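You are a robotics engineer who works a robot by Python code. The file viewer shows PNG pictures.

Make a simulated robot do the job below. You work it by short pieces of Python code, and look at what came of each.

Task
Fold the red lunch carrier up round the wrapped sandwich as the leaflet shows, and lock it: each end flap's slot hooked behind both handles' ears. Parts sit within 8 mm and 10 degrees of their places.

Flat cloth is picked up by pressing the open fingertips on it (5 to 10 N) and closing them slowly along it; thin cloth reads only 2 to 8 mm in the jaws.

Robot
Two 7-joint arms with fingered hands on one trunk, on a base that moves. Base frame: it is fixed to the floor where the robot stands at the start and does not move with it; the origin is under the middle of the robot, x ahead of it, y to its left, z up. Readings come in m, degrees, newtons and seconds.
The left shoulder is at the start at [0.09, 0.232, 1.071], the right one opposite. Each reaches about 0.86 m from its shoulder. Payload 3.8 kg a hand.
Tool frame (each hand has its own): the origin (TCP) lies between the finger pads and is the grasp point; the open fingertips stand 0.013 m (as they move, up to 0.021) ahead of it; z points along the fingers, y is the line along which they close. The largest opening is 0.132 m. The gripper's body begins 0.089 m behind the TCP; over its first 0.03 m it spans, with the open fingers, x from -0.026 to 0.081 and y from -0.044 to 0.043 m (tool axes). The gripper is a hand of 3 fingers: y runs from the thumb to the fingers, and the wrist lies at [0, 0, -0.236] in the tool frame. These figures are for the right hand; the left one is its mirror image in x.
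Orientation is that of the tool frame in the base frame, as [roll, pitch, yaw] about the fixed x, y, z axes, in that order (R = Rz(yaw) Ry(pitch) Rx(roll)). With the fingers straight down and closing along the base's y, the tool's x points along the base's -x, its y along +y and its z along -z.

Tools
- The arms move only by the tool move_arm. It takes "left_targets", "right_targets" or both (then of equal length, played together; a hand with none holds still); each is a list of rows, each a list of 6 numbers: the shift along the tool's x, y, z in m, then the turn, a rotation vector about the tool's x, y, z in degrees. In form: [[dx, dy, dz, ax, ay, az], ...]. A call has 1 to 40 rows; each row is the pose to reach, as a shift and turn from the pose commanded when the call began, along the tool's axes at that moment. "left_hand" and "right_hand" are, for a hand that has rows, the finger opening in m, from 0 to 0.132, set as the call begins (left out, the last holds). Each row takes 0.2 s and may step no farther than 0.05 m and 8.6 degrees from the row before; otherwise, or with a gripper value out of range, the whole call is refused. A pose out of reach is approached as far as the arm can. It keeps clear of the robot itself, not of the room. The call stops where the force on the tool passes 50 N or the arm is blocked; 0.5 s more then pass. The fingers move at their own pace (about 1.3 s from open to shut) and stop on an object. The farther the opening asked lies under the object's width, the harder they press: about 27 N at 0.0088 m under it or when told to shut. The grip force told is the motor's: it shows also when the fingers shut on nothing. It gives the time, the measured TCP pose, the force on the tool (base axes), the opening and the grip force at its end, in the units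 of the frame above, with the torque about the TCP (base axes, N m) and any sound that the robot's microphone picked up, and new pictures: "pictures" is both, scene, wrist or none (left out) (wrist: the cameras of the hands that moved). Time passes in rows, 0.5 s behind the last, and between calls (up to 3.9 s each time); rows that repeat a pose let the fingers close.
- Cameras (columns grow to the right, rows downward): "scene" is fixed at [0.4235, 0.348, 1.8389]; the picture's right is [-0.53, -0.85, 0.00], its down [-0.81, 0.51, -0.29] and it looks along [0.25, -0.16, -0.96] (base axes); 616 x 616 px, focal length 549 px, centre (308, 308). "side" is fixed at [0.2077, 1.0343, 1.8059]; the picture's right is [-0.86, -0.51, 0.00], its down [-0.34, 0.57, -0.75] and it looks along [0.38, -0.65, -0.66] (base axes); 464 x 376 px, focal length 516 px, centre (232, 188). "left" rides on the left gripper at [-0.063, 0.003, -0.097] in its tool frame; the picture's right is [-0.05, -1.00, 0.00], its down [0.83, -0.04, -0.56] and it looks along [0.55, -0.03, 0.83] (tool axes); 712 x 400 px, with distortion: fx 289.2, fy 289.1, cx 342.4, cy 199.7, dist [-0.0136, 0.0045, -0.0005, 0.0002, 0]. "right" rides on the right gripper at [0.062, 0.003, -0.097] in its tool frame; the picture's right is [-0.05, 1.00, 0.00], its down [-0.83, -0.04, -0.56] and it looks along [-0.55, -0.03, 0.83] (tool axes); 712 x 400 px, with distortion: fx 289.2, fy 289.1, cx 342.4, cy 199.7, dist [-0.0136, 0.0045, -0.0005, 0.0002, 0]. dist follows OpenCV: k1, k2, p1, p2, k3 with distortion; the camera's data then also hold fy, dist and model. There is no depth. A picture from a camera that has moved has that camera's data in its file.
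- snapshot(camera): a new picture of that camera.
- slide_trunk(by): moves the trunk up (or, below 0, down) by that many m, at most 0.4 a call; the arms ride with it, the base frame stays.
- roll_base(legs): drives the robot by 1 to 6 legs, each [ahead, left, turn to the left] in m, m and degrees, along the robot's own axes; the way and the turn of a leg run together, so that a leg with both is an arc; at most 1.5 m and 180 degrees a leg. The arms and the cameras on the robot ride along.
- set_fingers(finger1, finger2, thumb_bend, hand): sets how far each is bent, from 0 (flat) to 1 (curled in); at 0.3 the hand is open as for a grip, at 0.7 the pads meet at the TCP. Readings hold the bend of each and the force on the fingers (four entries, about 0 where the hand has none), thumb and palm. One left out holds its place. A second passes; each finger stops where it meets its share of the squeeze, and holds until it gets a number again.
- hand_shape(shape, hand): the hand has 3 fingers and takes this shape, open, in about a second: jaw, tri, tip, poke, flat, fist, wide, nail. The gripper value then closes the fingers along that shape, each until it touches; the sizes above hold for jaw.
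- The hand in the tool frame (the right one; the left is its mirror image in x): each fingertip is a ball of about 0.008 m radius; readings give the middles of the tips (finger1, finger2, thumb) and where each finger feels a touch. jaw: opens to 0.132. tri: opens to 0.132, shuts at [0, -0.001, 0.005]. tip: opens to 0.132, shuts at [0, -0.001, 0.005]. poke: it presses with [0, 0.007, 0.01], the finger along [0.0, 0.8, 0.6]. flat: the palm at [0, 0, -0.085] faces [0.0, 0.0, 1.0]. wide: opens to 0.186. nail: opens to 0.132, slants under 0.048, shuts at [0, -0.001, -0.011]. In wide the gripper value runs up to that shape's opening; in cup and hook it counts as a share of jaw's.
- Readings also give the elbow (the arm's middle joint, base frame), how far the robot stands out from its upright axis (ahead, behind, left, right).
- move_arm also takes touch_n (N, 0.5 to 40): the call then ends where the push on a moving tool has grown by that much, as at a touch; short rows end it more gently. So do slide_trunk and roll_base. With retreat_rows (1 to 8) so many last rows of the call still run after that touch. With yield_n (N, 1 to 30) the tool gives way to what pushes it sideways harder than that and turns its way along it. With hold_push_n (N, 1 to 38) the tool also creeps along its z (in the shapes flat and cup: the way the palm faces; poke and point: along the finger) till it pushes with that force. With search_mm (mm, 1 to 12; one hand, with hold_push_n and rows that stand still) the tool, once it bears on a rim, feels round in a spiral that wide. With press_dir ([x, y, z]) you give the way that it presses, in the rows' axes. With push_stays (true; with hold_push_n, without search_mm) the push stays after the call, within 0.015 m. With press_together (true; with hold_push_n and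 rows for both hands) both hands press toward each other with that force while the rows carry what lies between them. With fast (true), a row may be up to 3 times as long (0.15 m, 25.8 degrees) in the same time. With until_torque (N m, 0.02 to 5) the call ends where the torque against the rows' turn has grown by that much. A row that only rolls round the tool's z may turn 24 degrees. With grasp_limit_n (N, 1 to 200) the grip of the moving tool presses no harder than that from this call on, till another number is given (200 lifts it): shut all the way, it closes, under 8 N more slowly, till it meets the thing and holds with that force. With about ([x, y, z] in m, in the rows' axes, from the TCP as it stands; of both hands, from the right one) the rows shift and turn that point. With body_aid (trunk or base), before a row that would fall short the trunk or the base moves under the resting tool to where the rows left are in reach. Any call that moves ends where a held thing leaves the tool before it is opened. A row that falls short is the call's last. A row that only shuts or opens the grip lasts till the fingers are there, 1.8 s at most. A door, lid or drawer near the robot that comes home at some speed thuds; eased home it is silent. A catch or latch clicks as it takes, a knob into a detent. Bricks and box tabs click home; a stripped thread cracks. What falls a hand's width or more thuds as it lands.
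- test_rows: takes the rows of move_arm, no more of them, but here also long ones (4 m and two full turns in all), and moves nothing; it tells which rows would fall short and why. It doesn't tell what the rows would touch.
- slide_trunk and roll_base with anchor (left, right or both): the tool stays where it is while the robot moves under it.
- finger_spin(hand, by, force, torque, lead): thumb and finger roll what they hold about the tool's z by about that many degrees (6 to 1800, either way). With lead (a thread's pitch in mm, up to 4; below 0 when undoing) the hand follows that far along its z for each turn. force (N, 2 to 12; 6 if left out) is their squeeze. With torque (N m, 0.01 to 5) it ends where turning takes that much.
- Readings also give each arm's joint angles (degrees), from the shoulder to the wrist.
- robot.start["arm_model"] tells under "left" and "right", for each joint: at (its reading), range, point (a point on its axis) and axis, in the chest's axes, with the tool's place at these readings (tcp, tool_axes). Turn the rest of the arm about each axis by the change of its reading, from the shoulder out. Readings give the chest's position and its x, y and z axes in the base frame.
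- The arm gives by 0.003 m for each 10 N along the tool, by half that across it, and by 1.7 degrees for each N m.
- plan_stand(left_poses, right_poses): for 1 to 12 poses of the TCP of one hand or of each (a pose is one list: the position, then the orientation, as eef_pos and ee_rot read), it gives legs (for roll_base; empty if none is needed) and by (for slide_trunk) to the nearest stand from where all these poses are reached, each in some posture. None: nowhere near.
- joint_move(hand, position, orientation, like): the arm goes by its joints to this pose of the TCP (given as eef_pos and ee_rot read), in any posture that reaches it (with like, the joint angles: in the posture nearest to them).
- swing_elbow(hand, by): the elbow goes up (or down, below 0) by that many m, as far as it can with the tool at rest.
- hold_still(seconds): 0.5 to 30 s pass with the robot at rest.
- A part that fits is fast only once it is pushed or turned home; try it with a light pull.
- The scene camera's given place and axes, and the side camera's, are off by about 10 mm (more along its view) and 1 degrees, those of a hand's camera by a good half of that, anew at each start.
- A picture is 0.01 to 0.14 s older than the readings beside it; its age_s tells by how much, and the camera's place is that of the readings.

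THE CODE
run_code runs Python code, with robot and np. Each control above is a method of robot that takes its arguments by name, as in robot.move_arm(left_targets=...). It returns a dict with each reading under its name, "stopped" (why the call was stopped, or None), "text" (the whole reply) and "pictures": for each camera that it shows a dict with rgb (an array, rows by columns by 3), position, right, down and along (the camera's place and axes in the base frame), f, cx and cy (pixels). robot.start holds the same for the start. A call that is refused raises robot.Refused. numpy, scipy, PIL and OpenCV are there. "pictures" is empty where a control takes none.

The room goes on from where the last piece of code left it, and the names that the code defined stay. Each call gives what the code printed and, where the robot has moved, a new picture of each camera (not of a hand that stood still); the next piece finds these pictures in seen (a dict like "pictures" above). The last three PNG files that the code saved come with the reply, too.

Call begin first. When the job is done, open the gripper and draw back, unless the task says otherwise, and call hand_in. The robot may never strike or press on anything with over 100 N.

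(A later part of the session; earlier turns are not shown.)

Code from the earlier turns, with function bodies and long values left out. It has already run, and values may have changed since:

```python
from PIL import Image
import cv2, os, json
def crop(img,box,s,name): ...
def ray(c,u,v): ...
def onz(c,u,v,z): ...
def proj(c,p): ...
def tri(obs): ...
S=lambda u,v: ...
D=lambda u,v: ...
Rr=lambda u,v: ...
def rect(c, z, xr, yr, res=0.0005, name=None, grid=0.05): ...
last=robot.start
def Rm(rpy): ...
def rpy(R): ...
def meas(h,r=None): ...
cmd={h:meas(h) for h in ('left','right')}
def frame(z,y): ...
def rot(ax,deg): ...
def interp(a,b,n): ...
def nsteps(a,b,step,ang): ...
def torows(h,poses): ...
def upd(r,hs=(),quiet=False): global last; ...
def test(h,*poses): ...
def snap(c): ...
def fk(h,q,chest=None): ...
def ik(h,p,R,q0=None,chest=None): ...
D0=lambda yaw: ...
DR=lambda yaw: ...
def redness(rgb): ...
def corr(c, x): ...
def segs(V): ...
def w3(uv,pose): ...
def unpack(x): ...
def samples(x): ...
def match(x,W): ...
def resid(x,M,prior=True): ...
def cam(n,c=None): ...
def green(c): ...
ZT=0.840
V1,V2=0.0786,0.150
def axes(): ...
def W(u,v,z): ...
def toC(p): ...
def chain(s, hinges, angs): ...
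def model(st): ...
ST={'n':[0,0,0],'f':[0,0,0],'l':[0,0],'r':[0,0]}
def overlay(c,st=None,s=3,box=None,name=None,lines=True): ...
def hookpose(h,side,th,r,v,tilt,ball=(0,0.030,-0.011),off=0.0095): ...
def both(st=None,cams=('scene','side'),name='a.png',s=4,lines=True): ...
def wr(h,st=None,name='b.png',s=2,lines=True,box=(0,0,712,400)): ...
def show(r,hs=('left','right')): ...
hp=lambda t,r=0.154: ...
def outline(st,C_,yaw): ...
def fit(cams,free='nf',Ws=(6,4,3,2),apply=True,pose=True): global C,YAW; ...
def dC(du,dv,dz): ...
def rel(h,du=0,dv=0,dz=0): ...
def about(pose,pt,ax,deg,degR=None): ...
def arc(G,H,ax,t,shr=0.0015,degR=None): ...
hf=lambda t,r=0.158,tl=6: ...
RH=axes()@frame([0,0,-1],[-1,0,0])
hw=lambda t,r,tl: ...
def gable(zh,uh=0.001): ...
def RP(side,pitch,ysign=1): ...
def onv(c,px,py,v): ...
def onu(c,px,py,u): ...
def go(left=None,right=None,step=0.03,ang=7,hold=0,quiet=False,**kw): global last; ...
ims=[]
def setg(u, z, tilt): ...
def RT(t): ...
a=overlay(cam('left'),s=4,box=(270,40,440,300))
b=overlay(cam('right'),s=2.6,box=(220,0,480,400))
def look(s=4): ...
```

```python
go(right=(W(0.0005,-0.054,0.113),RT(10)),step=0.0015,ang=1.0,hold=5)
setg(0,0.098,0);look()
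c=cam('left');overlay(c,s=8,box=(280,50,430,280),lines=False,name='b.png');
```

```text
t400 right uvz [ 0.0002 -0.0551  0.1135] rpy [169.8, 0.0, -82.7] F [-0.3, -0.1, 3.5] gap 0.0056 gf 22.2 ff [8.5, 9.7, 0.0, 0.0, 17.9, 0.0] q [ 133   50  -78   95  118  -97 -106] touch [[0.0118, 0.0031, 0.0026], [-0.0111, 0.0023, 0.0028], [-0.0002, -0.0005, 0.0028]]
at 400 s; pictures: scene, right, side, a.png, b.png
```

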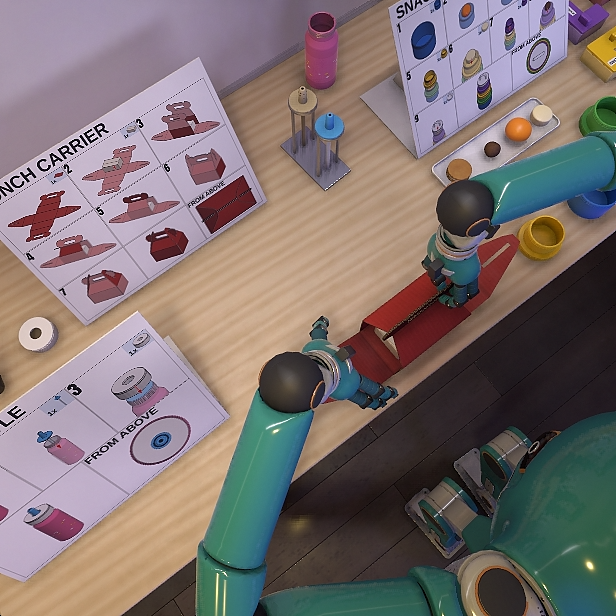

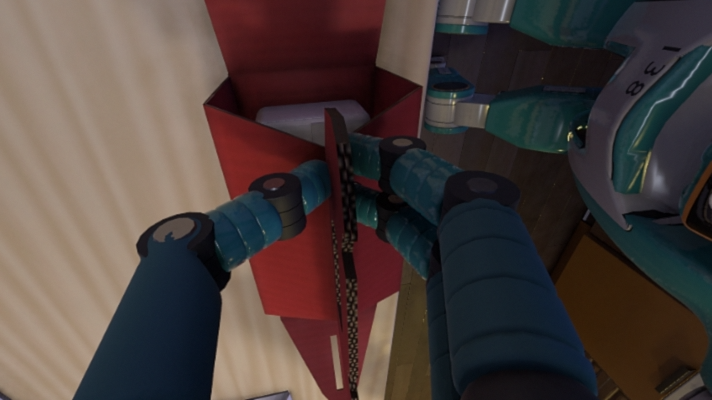

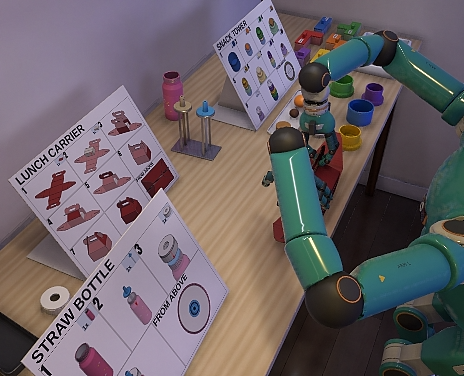

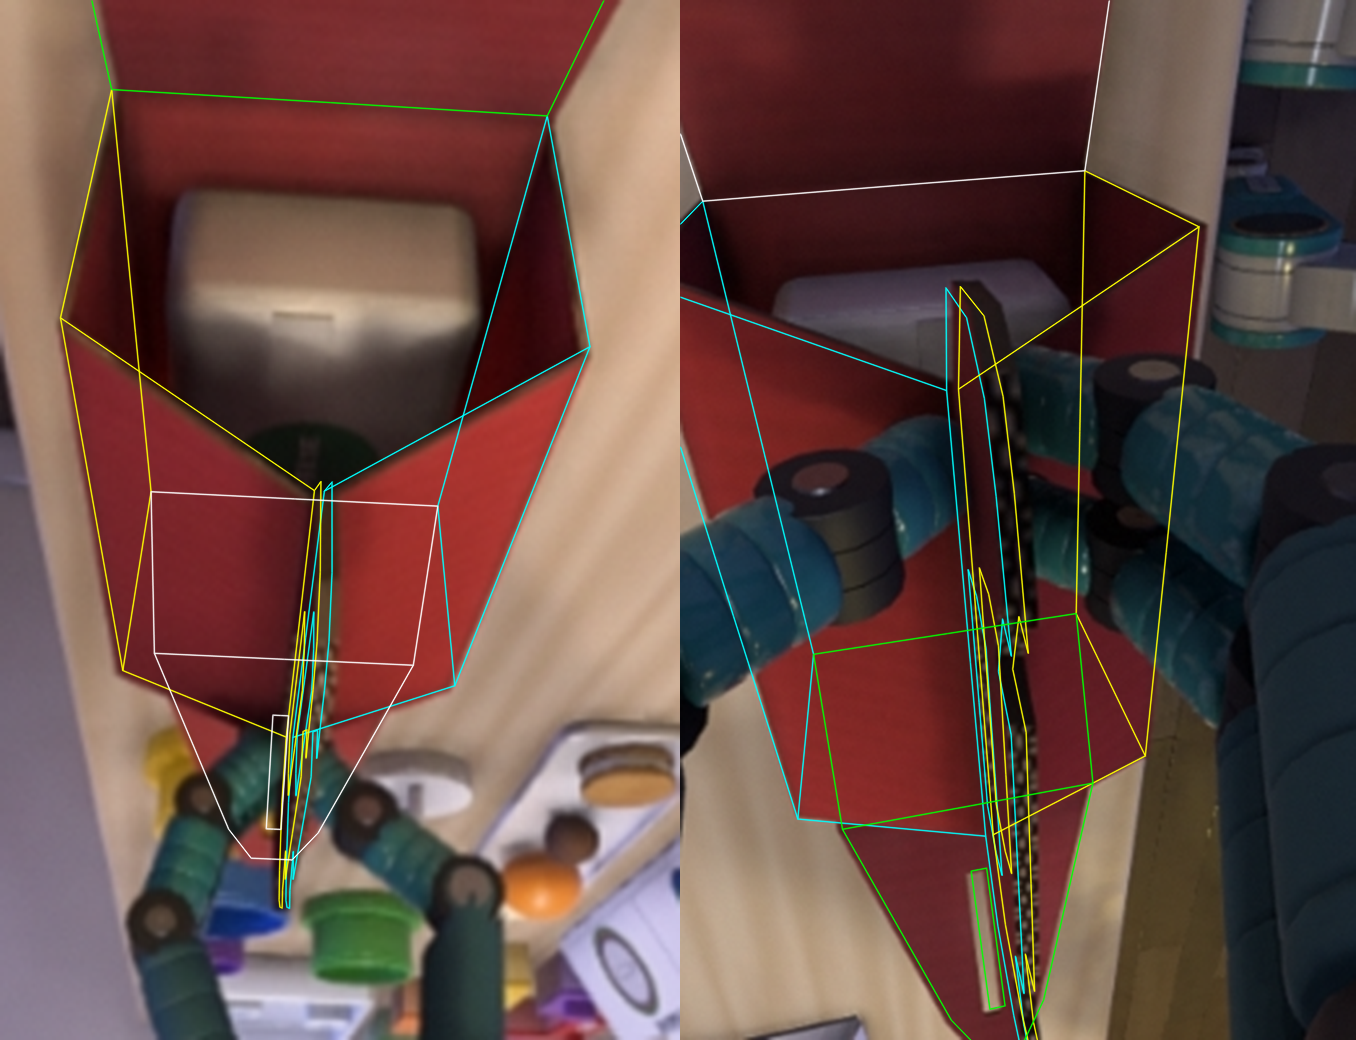

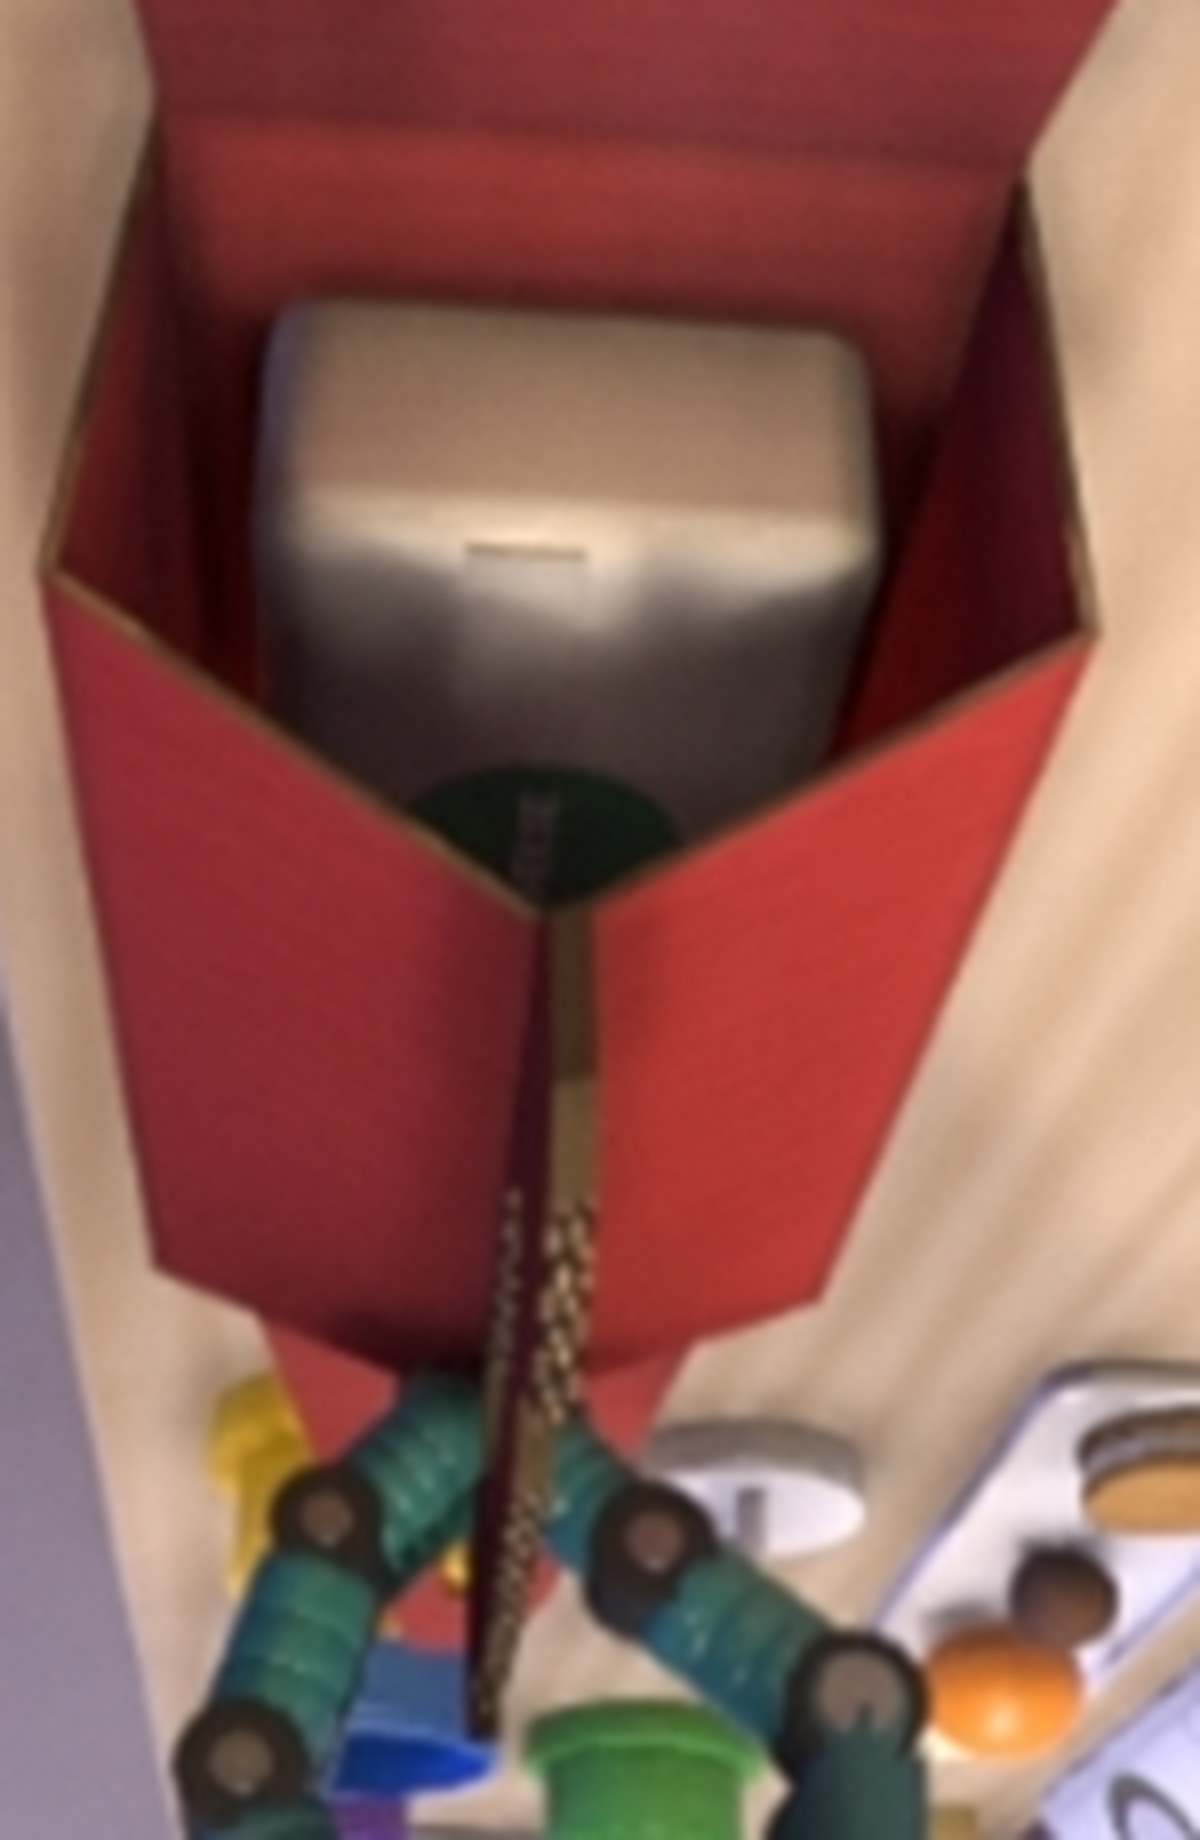

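```python
go(right=(W(0.0003,-0.054,0.113),RT(9)),step=0.0015,ang=1.0,hold=2)
def pushpose(side,a,b,s,pitch,off=0.0095,u=0.0):
    a_,b_=np.radians([a,b]); L=V2-V1
    v=V1+L*np.cos(a_)+s*np.cos(b_)+off*np.sin(b_); z=0.001+L*np.sin(a_)+s*np.sin(b_)-off*np.cos(b_)
    R=RP(side,pitch,1); ball=np.array([-0.012*side,0,0.005])
    return W(u,side*v,z)-R@ball,R
R1=RP(1,62,-1); Rm_=R1@rot([0,0,1],90); Rm2=R1@rot([0,0,1],-90)
Rmid=Rm_ if (axes().T@Rm_[:,0])[0]>0 else Rm2
p0=pushpose(1,24,28,0.125,50)
way=[(W(0,0.22,0.2),R1),(W(0,0.22,0.2),Rmid),(W(0,0.25,0.17),RP(1,50,1)),(p0[0]+[0,0,0.04],p0[1]),p0,pushpose(1,22,26,0.09,50)]
rest=[pushpose(1,a,a+10,0.085-0.013*(a-20)/70,50-20*(a-20)/70) for a in range(20,91,10)]+[pushpose(1,90,116,0.072,30)]
test('left',*(way+rest))
q=None
for p,R in way+rest:
    q,e=ik('left',p,R,q);pts=fk('left',q)[2];print(toC(p),np.round(q),round(e,2),toC(pts[3]),toC(pts[5]))
```

```text
t400 right uvz [ 0.0003 -0.0551  0.1137] rpy [171.0, 0.1, -82.9] F [-0.5, 0.7, 3.7] gap 0.0056 gf 21.8 ff [8.9, 9.6, 0.0, 0.1, 18.2, 0.0] q [ 133   50  -78   96  118  -96 -105] touch [[0.0121, 0.003, 0.0029], [-0.011, 0.0029, 0.0031], [0.0003, -0.0009, 0.004]]
every row is in reach
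left fingertips at the last pose, as now bent (base frame): [[0.622, 0.127, 0.981], [0.62, 0.139, 0.96], [0.473, 0.116, 0.971]]
[-0.    0.22  0.2 ] [ 110.   96.  -49.  107.  130.  -91. -130.] 0.0 [-0.2091  0.5078  0.2883] [-0.      0.3311  0.4086]
[-0.    0.22  0.2 ] [117.  97. -57. 107. 132. -89. -42.] 0.0 [-0.2143  0.5076  0.2977] [-0.      0.331   0.4087]
[0.   0.25 0.17] [111. 107. -65. 107. 143. -78.  30.] 0.0 [-0.2656  0.5274  0.2954] [0.0001 0.4019 0.351 ]
[0.     0.2711 0.1165] [105. 110. -71. 109. 143. -73.  21.] 0.0 [-0.2785  0.5315  0.2924] [0.0001 0.423  0.2975]
[0.     0.2711 0.0765] [102. 109. -74. 110. 142. -67.  17.] 0.0 [-0.2766  0.5323  0.2881] [0.0001 0.423  0.2575]
[0.     0.2423 0.0548] [101. 107. -75. 114. 140. -61.  20.] 0.0 [-0.2623  0.5302  0.2816] [0.0001 0.3942 0.2358]
[0.     0.2365 0.0558] [101. 106. -74. 114. 139. -61.  21.] 0.0 [-0.2598  0.5296  0.2811] [0.0001 0.3884 0.2368]
[0.     0.2224 0.0784] [103. 106. -73. 115. 142. -61.  22.] 0.0 [-0.2591  0.529   0.2829] [0.0001 0.3832 0.2516]
[-0.      0.2048  0.098 ] [104. 105. -72. 115. 145. -61.  24.] 0.0 [-0.2556  0.5277  0.2836] [0.0001 0.374  0.2629]
[0.     0.1841 0.114 ] [105. 104. -71. 116. 147. -59.  25.] 0.0 [-0.2493  0.5258  0.2832] [0.0001 0.3613 0.2704]
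[0.     0.1611 0.1262] [106. 103. -70. 117. 148. -56.  27.] 0.0 [-0.2406  0.5232  0.2817] [0.0001 0.3459 0.2735]
[-0.      0.1366  0.1342] [106. 100. -70. 118. 149. -53.  28.] 0.0 [-0.2297  0.5197  0.279 ] [0.0001 0.3285 0.2721]
[-0.      0.1112  0.1378] [106.  98. -69. 120. 150. -49.  29.] 0.0 [-0.217   0.5152  0.2748] [0.0001 0.3097 0.266 ]
[0.     0.0858 0.1371] [106.  95. -70. 121. 150. -44.  30.] 0.0 [-0.2028  0.5097  0.2688] [0.0001 0.2905 0.2552]
[0.     0.0659 0.1334] [107.  92. -71. 122. 147. -41.  33.] 0.0 [-0.1883  0.5023  0.266 ] [0.0001 0.2706 0.2515]
at 401 s; pictures: scene, side
```

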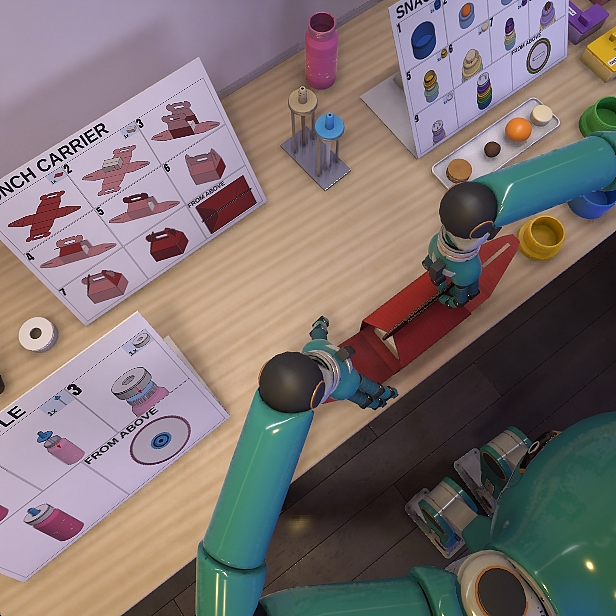

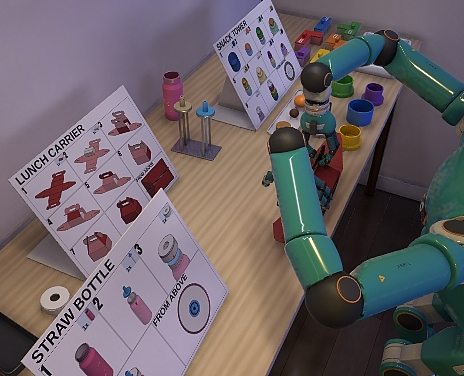

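```python
go(left=way[:4],left_hand=0.004,grasp_limit_n=5)
go(left=way[4:],step=0.008)
wr('left',name='b.png')
go(left=[pushpose(1,a,a+min(10,4+(a-22)*0.3),0.088-0.013*(a-20)/70,50-20*(a-20)/70) for a in range(25,56,5)],step=0.007)
ST['l']=[55,65]
wr('left',name='a.png')
```

```text
t407 left uvz [-0.0005  0.2717  0.1163] rpy [179.8, 40.1, 97.0] F [-0.5, -0.3, -0.1] gap 0.0034 gf 0.1 ff [0.0, 0.0, 0.0, 0.0, 0.0, 0.0] q [105 110 -70 108 143 -73  21] touch None
 t410 left uvz [-0.0004  0.2422  0.0536] rpy [179.9, 40.0, 97.0] F [0.3, 0.3, -0.5] gap 0.0034 gf 0.1 ff [0.0, 0.1, 0.0, 0.0, 0.1, 0.0] q [100 107 -72 114 140 -62  20] touch None
 t414 left uvz [0.0005 0.1759 0.1222] rpy [179.7, 50.0, 96.8] F [0.0, 0.1, -0.8] gap 0.0036 gf 0.0 ff [0.3, 0.0, 0.0, 0.0, 0.0, 0.0] q [106 104 -71 116 148 -58  26] touch None
at 414 s; pictures: scene, left, side, b.png, a.png
```

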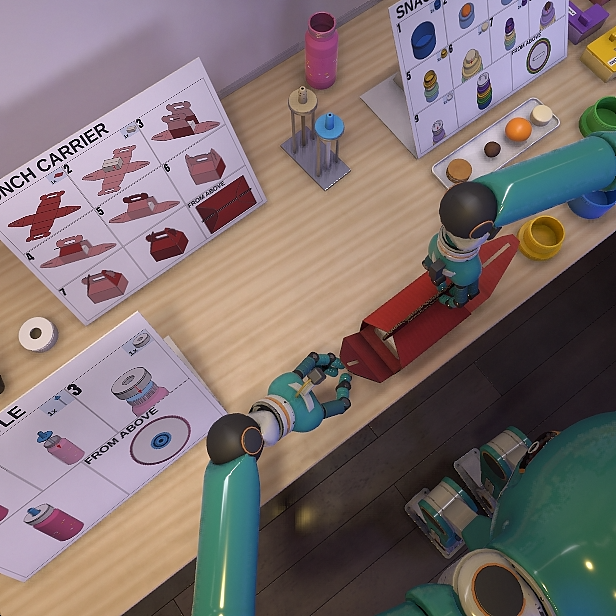

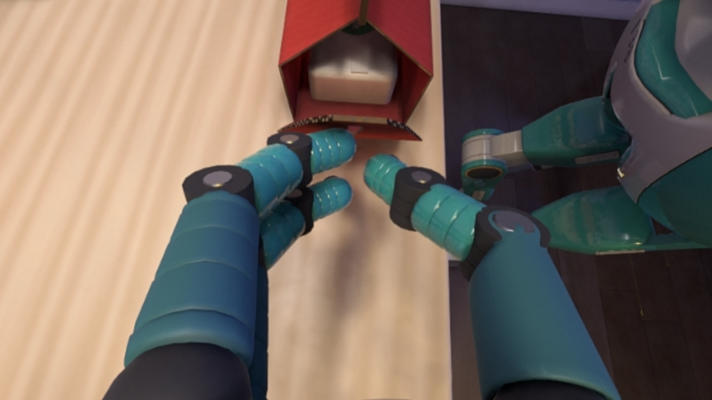

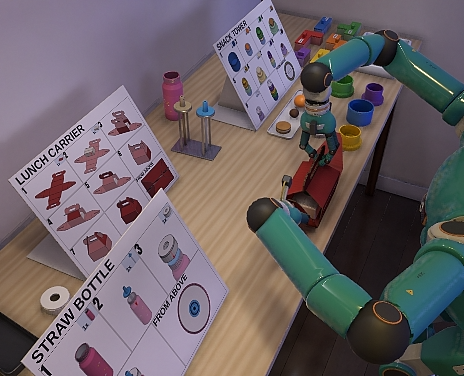

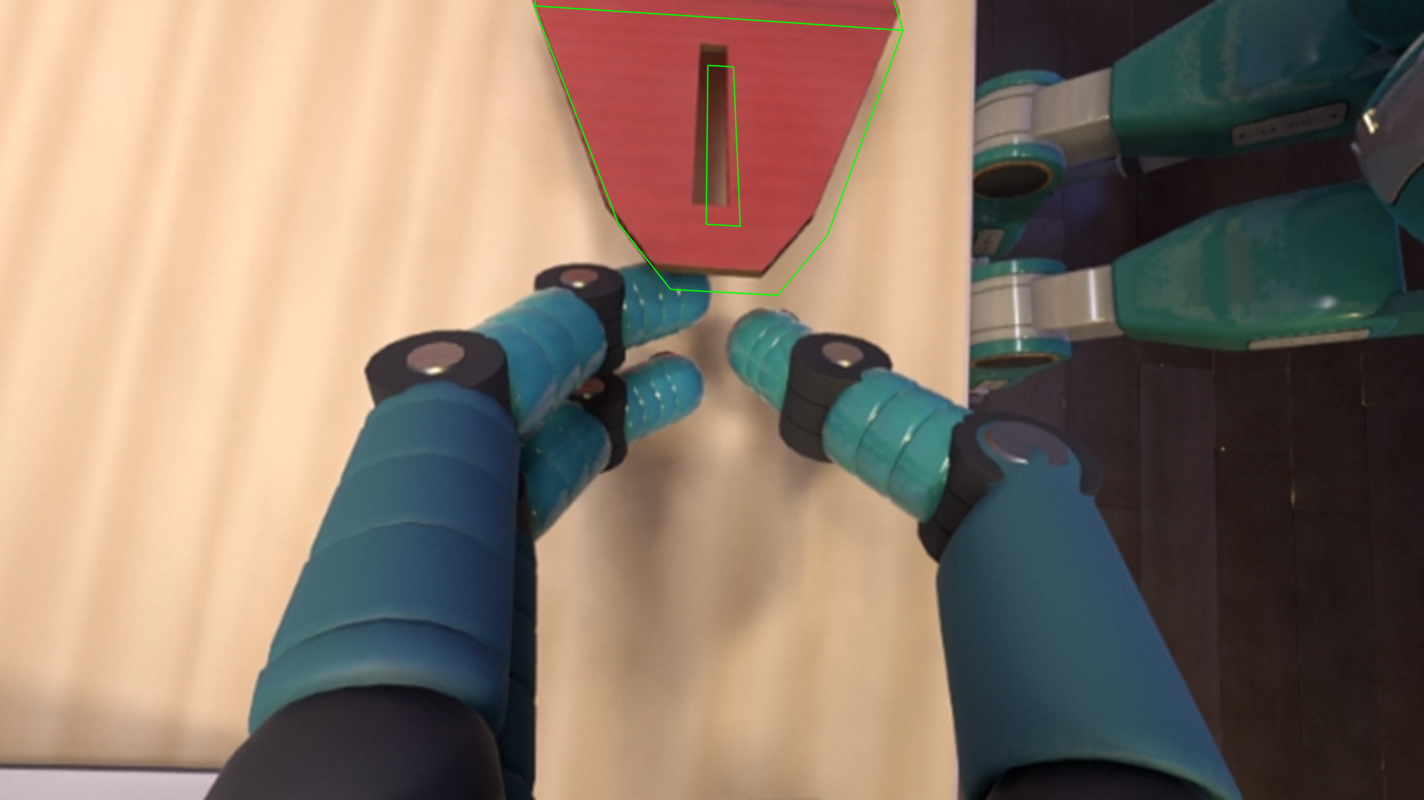

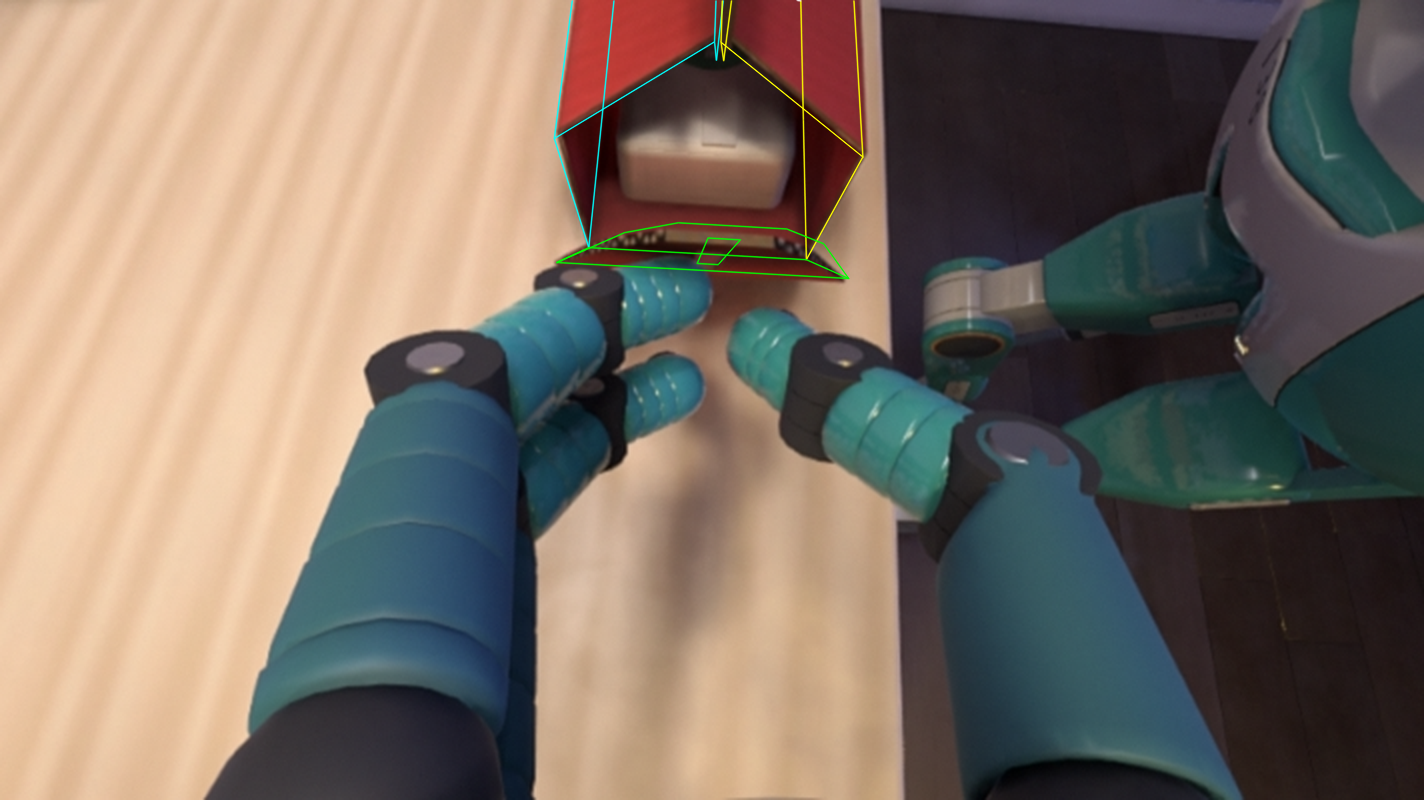

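```python
pp_=lambda side,a,db=10: pushpose(side,a,a+db,0.088-0.015*min(a-20,70)/70,50-20*min(a-20,70)/70)
go(left=[pp_(1,a) for a in range(58,80,3)],step=0.007,left_hand=0.013,hold=1)
ST['l']=[79,89]
cl=cam('left');cr=cam('right')
a=overlay(cl,s=6,box=(270,0,450,170),lines=False);b=overlay(cr,s=6,box=(260,230,440,400),lines=False)
Image.fromarray(np.hstack([a,b])).save('a.png');wr('left')
```

```text
t417 left uvz [0.0006 0.1142 0.1375] rpy [179.7, 56.7, 96.8] F [0.1, 0.3, 0.2] gap 0.0123 gf 0.0 ff [0.3, 0.0, 0.0, 0.0, 0.1, 0.0] q [106  98 -69 119 149 -49  30] touch None
at 417 s; pictures: scene, left, side, b.png
```

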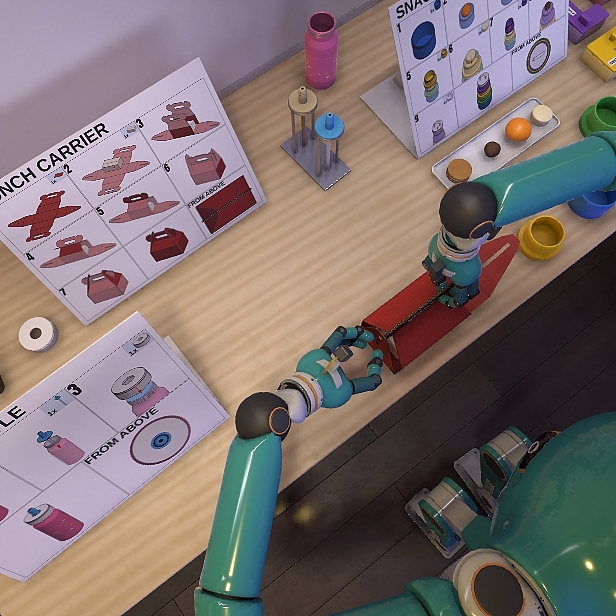

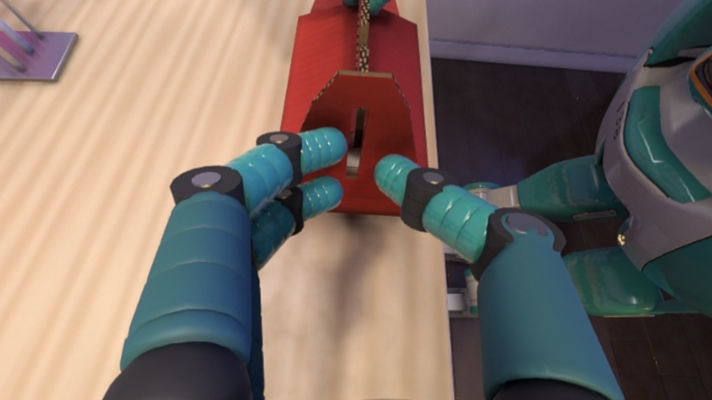

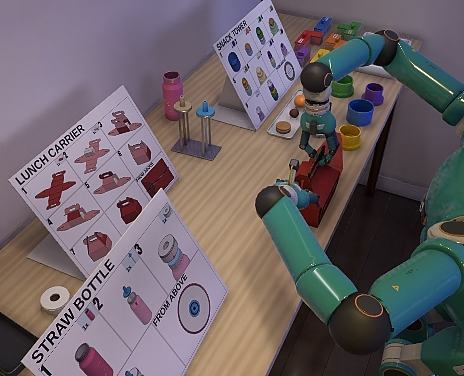

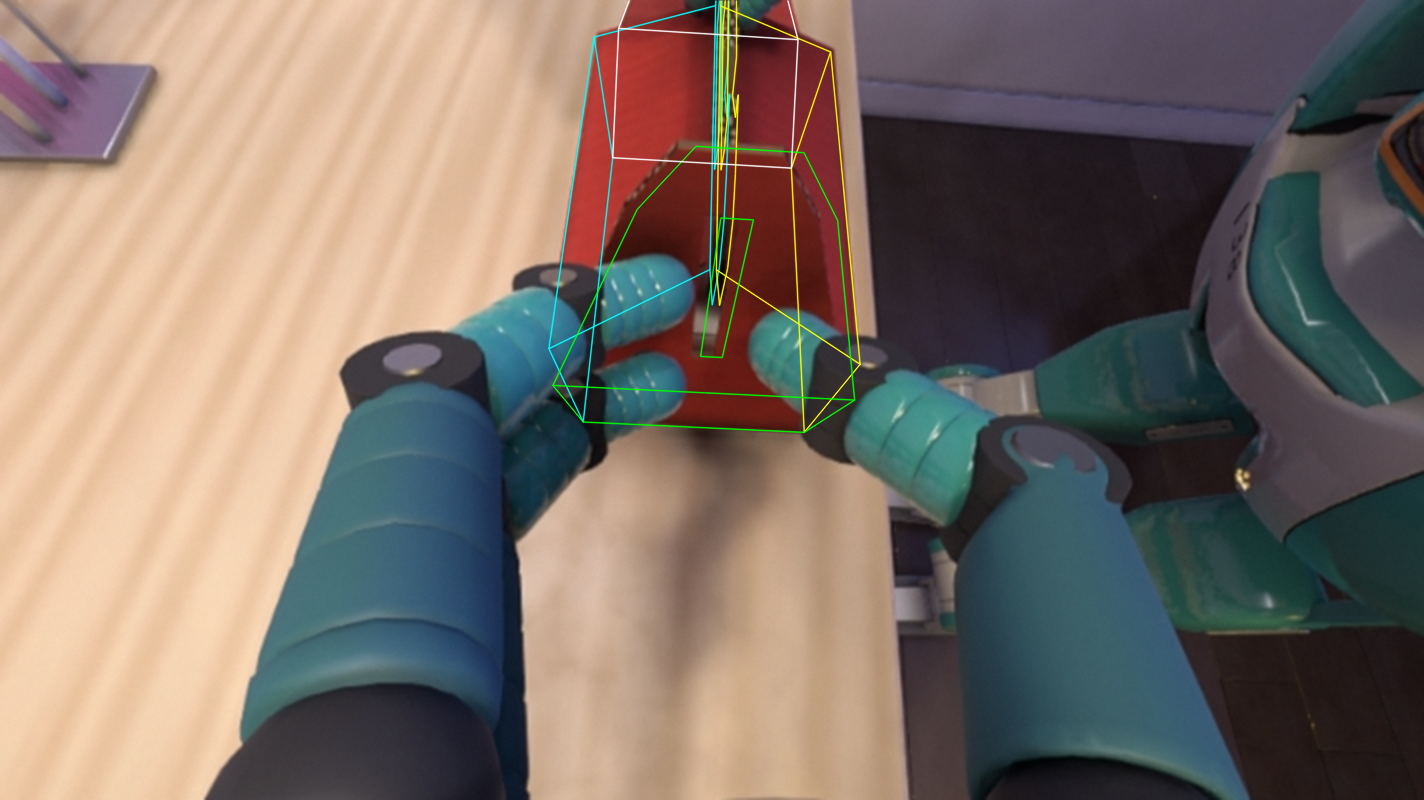

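```python
def bright(im,g=0.6): return (255*(im/255.)**g).astype(np.uint8)
def zz():
    global cl,cr
    cl=cam('left');cr=cam('right')
    a=overlay(cl,s=5,box=(280,0,440,200),lines=False);b=overlay(cr,s=5,box=(270,200,430,400),lines=False)
    Image.fromarray(bright(np.hstack([a,b]))).save('a.png')
zz();print(toC(cl['position']),toC(cr['position']))
```

```text
[0.0109 0.1691 0.2459] [ 0.0087 -0.1139  0.2147]
at 417 s; pictures: a.png
```

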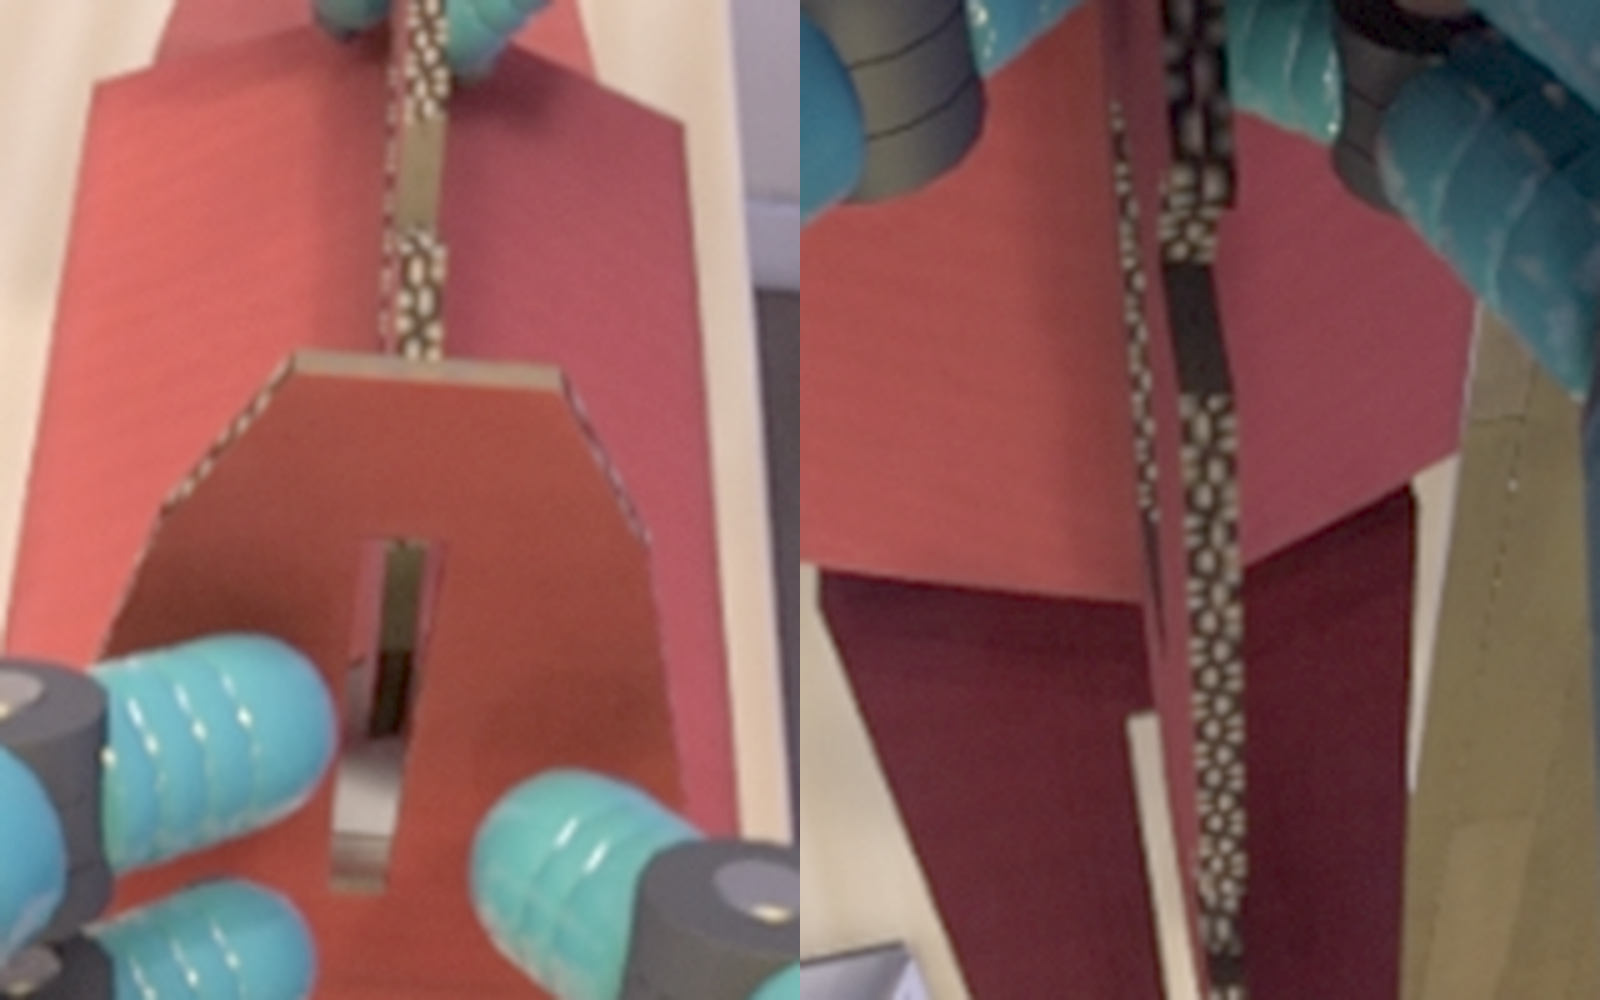

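```python
Lz=lambda x,y,z:toC(onz(cl,280+x/5,y/5,ZT+z))
Rz=lambda x,y,z:toC(onz(cr,270+(x-800)/5,200+y/5,ZT+z))
print('slot top',Lz(403,540,0.158),'slot bot',Lz(360,860,0.098),'tip',Lz(428,372,0.1755))
print('ear mid',Lz(398,650,0.1314),'ear low',Lz(387,738,0.111),'hook',Lz(422,228,0.152))
print('eaves',Lz(95,83,0.071),Lz(685,125,0.071))
print('R: slot bot L edge',Rz(1127,715,0.098),'eave pts',Rz(818,568,0.071),Rz(1415,487,0.071),'bar',Rz(1207,395,0.149),Rz(1222,880,0.149))
```

```text
slot top [0.003  0.0935 0.158 ] slot bot [0.0021 0.0888 0.098 ] tip [0.0031 0.0947 0.1755]
ear mid [0.0009 0.0839 0.1314] ear low [0.0002 0.0805 0.111 ] hook [0.0011 0.0522 0.152 ]
eaves [ 0.0513 -0.0804  0.071 ] [-0.0549 -0.0791  0.071 ]
R: slot bot L edge [0.0046 0.0889 0.098 ] eave pts [0.0483 0.08   0.071 ] [-0.047  0.085  0.071] bar [-0.0014 -0.0368  0.149 ] [-0.0008  0.0311  0.149 ]
at 417 s; pictures: none, as the robot has not moved
```

```python
go(right=rel('right',0.0018,0,0),step=0.001,hold=3)
go(left=[pushpose(1,80.5,90.5,0.074,32,u=0.002)],step=0.002,hold=2)
zz()
```

```text
t418 right uvz [ 0.0005 -0.0545  0.1129] rpy [171.0, 0.0, -83.0] F [0.3, -2.2, 3.3] gap 0.0056 gf 22.5 ff [8.8, 9.8, 0.0, 0.1, 18.0, 0.1] q [ 134   50  -78   96  118  -96 -105] touch [[0.0115, 0.0031, 0.0027], [-0.0105, 0.0028, 0.0034], [0.0002, -0.0015, 0.0034]]
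 t419 left uvz [0.0019 0.1106 0.1371] rpy [179.8, 57.6, 97.0] F [0.5, 0.2, -0.5] gap 0.0123 gf 0.1 ff [0.2, 0.1, 0.1, 0.0, 0.1, 0.1] q [106  98 -69 119 150 -49  29] touch None
at 419 s; pictures: scene, left, side, a.png
```

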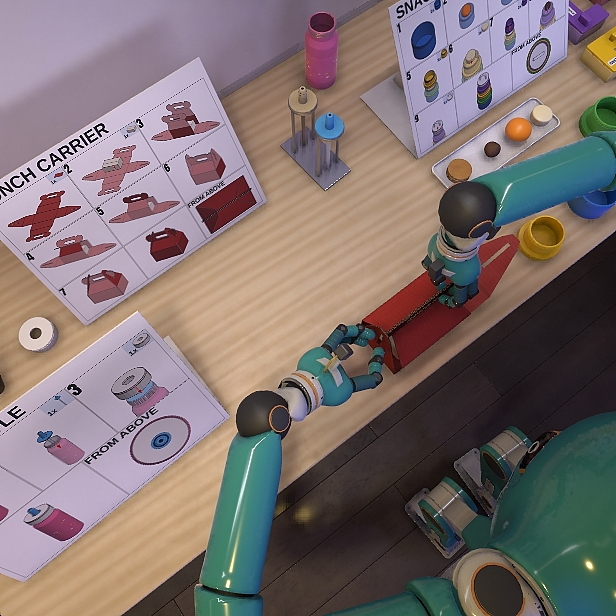

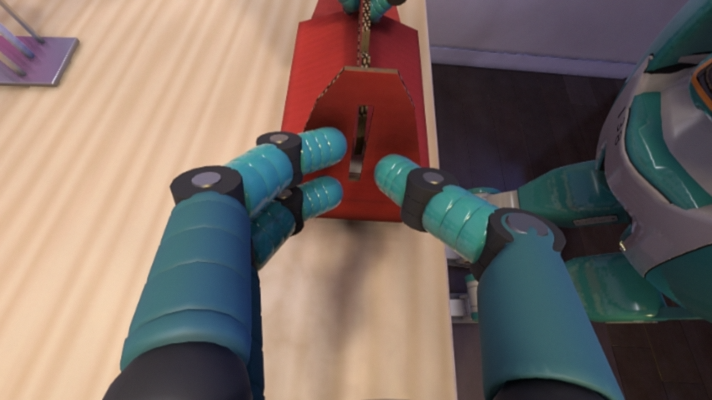

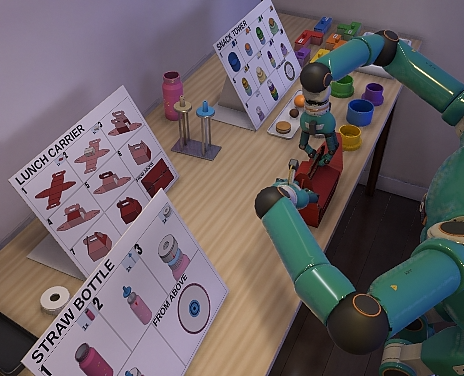

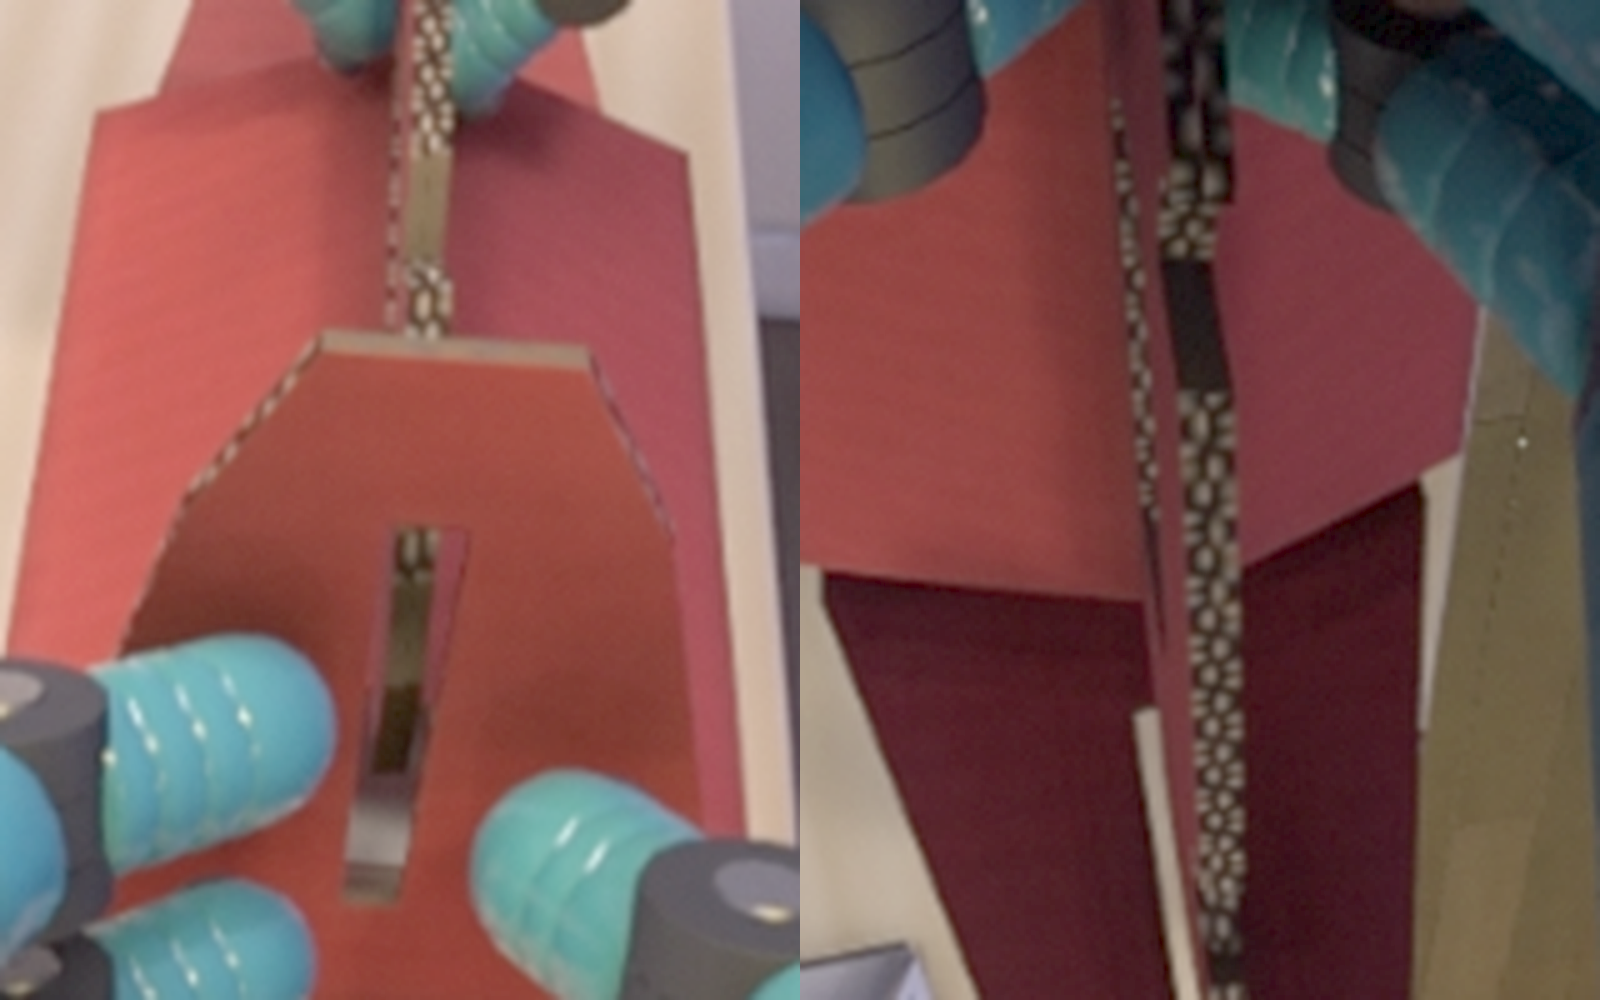

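```python
ims=[]
for a in (82.5,84.5,87,90):
    r=go(left=[pushpose(1,a,a+10,0.074,31,u=0.001)],step=0.002,hold=1)
    ims.append(overlay(cam('left'),s=3,box=(280,0,440,230),lines=False))
    if sum(r['left_finger forces'])>1.6: break
Image.fromarray(bright(np.hstack(ims))).save('a.png')
```

```text
t421 left uvz [0.0008 0.1056 0.1385] rpy [179.5, 59.0, 96.6] F [-0.2, 0.1, 0.4] gap 0.0123 gf 0.0 ff [0.2, 0.1, 0.0, 0.0, 0.0, 0.0] q [105  98 -68 120 151 -47  28] touch None
 t422 left uvz [0.0018 0.1003 0.1381] rpy [179.4, 59.0, 96.6] F [0.4, -0.3, -0.5] gap 0.012 gf 0.0 ff [0.3, 0.1, 0.0, 0.0, 0.0, 0.0] q [105  97 -68 120 150 -46  29] touch [[-0.0158, 0.0137, 0.0148], None, None]
 t423 left uvz [0.003  0.0946 0.139 ] rpy [179.4, 59.0, 96.6] F [-0.8, 0.6, -0.8] gap 0.0126 gf 0.1 ff [0.5, 0.0, 0.0, 0.0, 0.0, 0.0] q [105  96 -68 120 150 -46  30] touch [[-0.0158, 0.0133, 0.0147], None, None]
 t424 left uvz [0.0024 0.0871 0.1394] rpy [179.5, 59.0, 96.6] F [-0.1, 1.0, 0.0] gap 0.0121 gf 0.1 ff [0.4, 0.1, 0.1, 0.0, 0.0, 0.1] q [106  95 -68 120 148 -45  32] touch [[-0.0159, 0.0125, 0.0152], None, None]
at 424 s; pictures: scene, left, side, a.png
```

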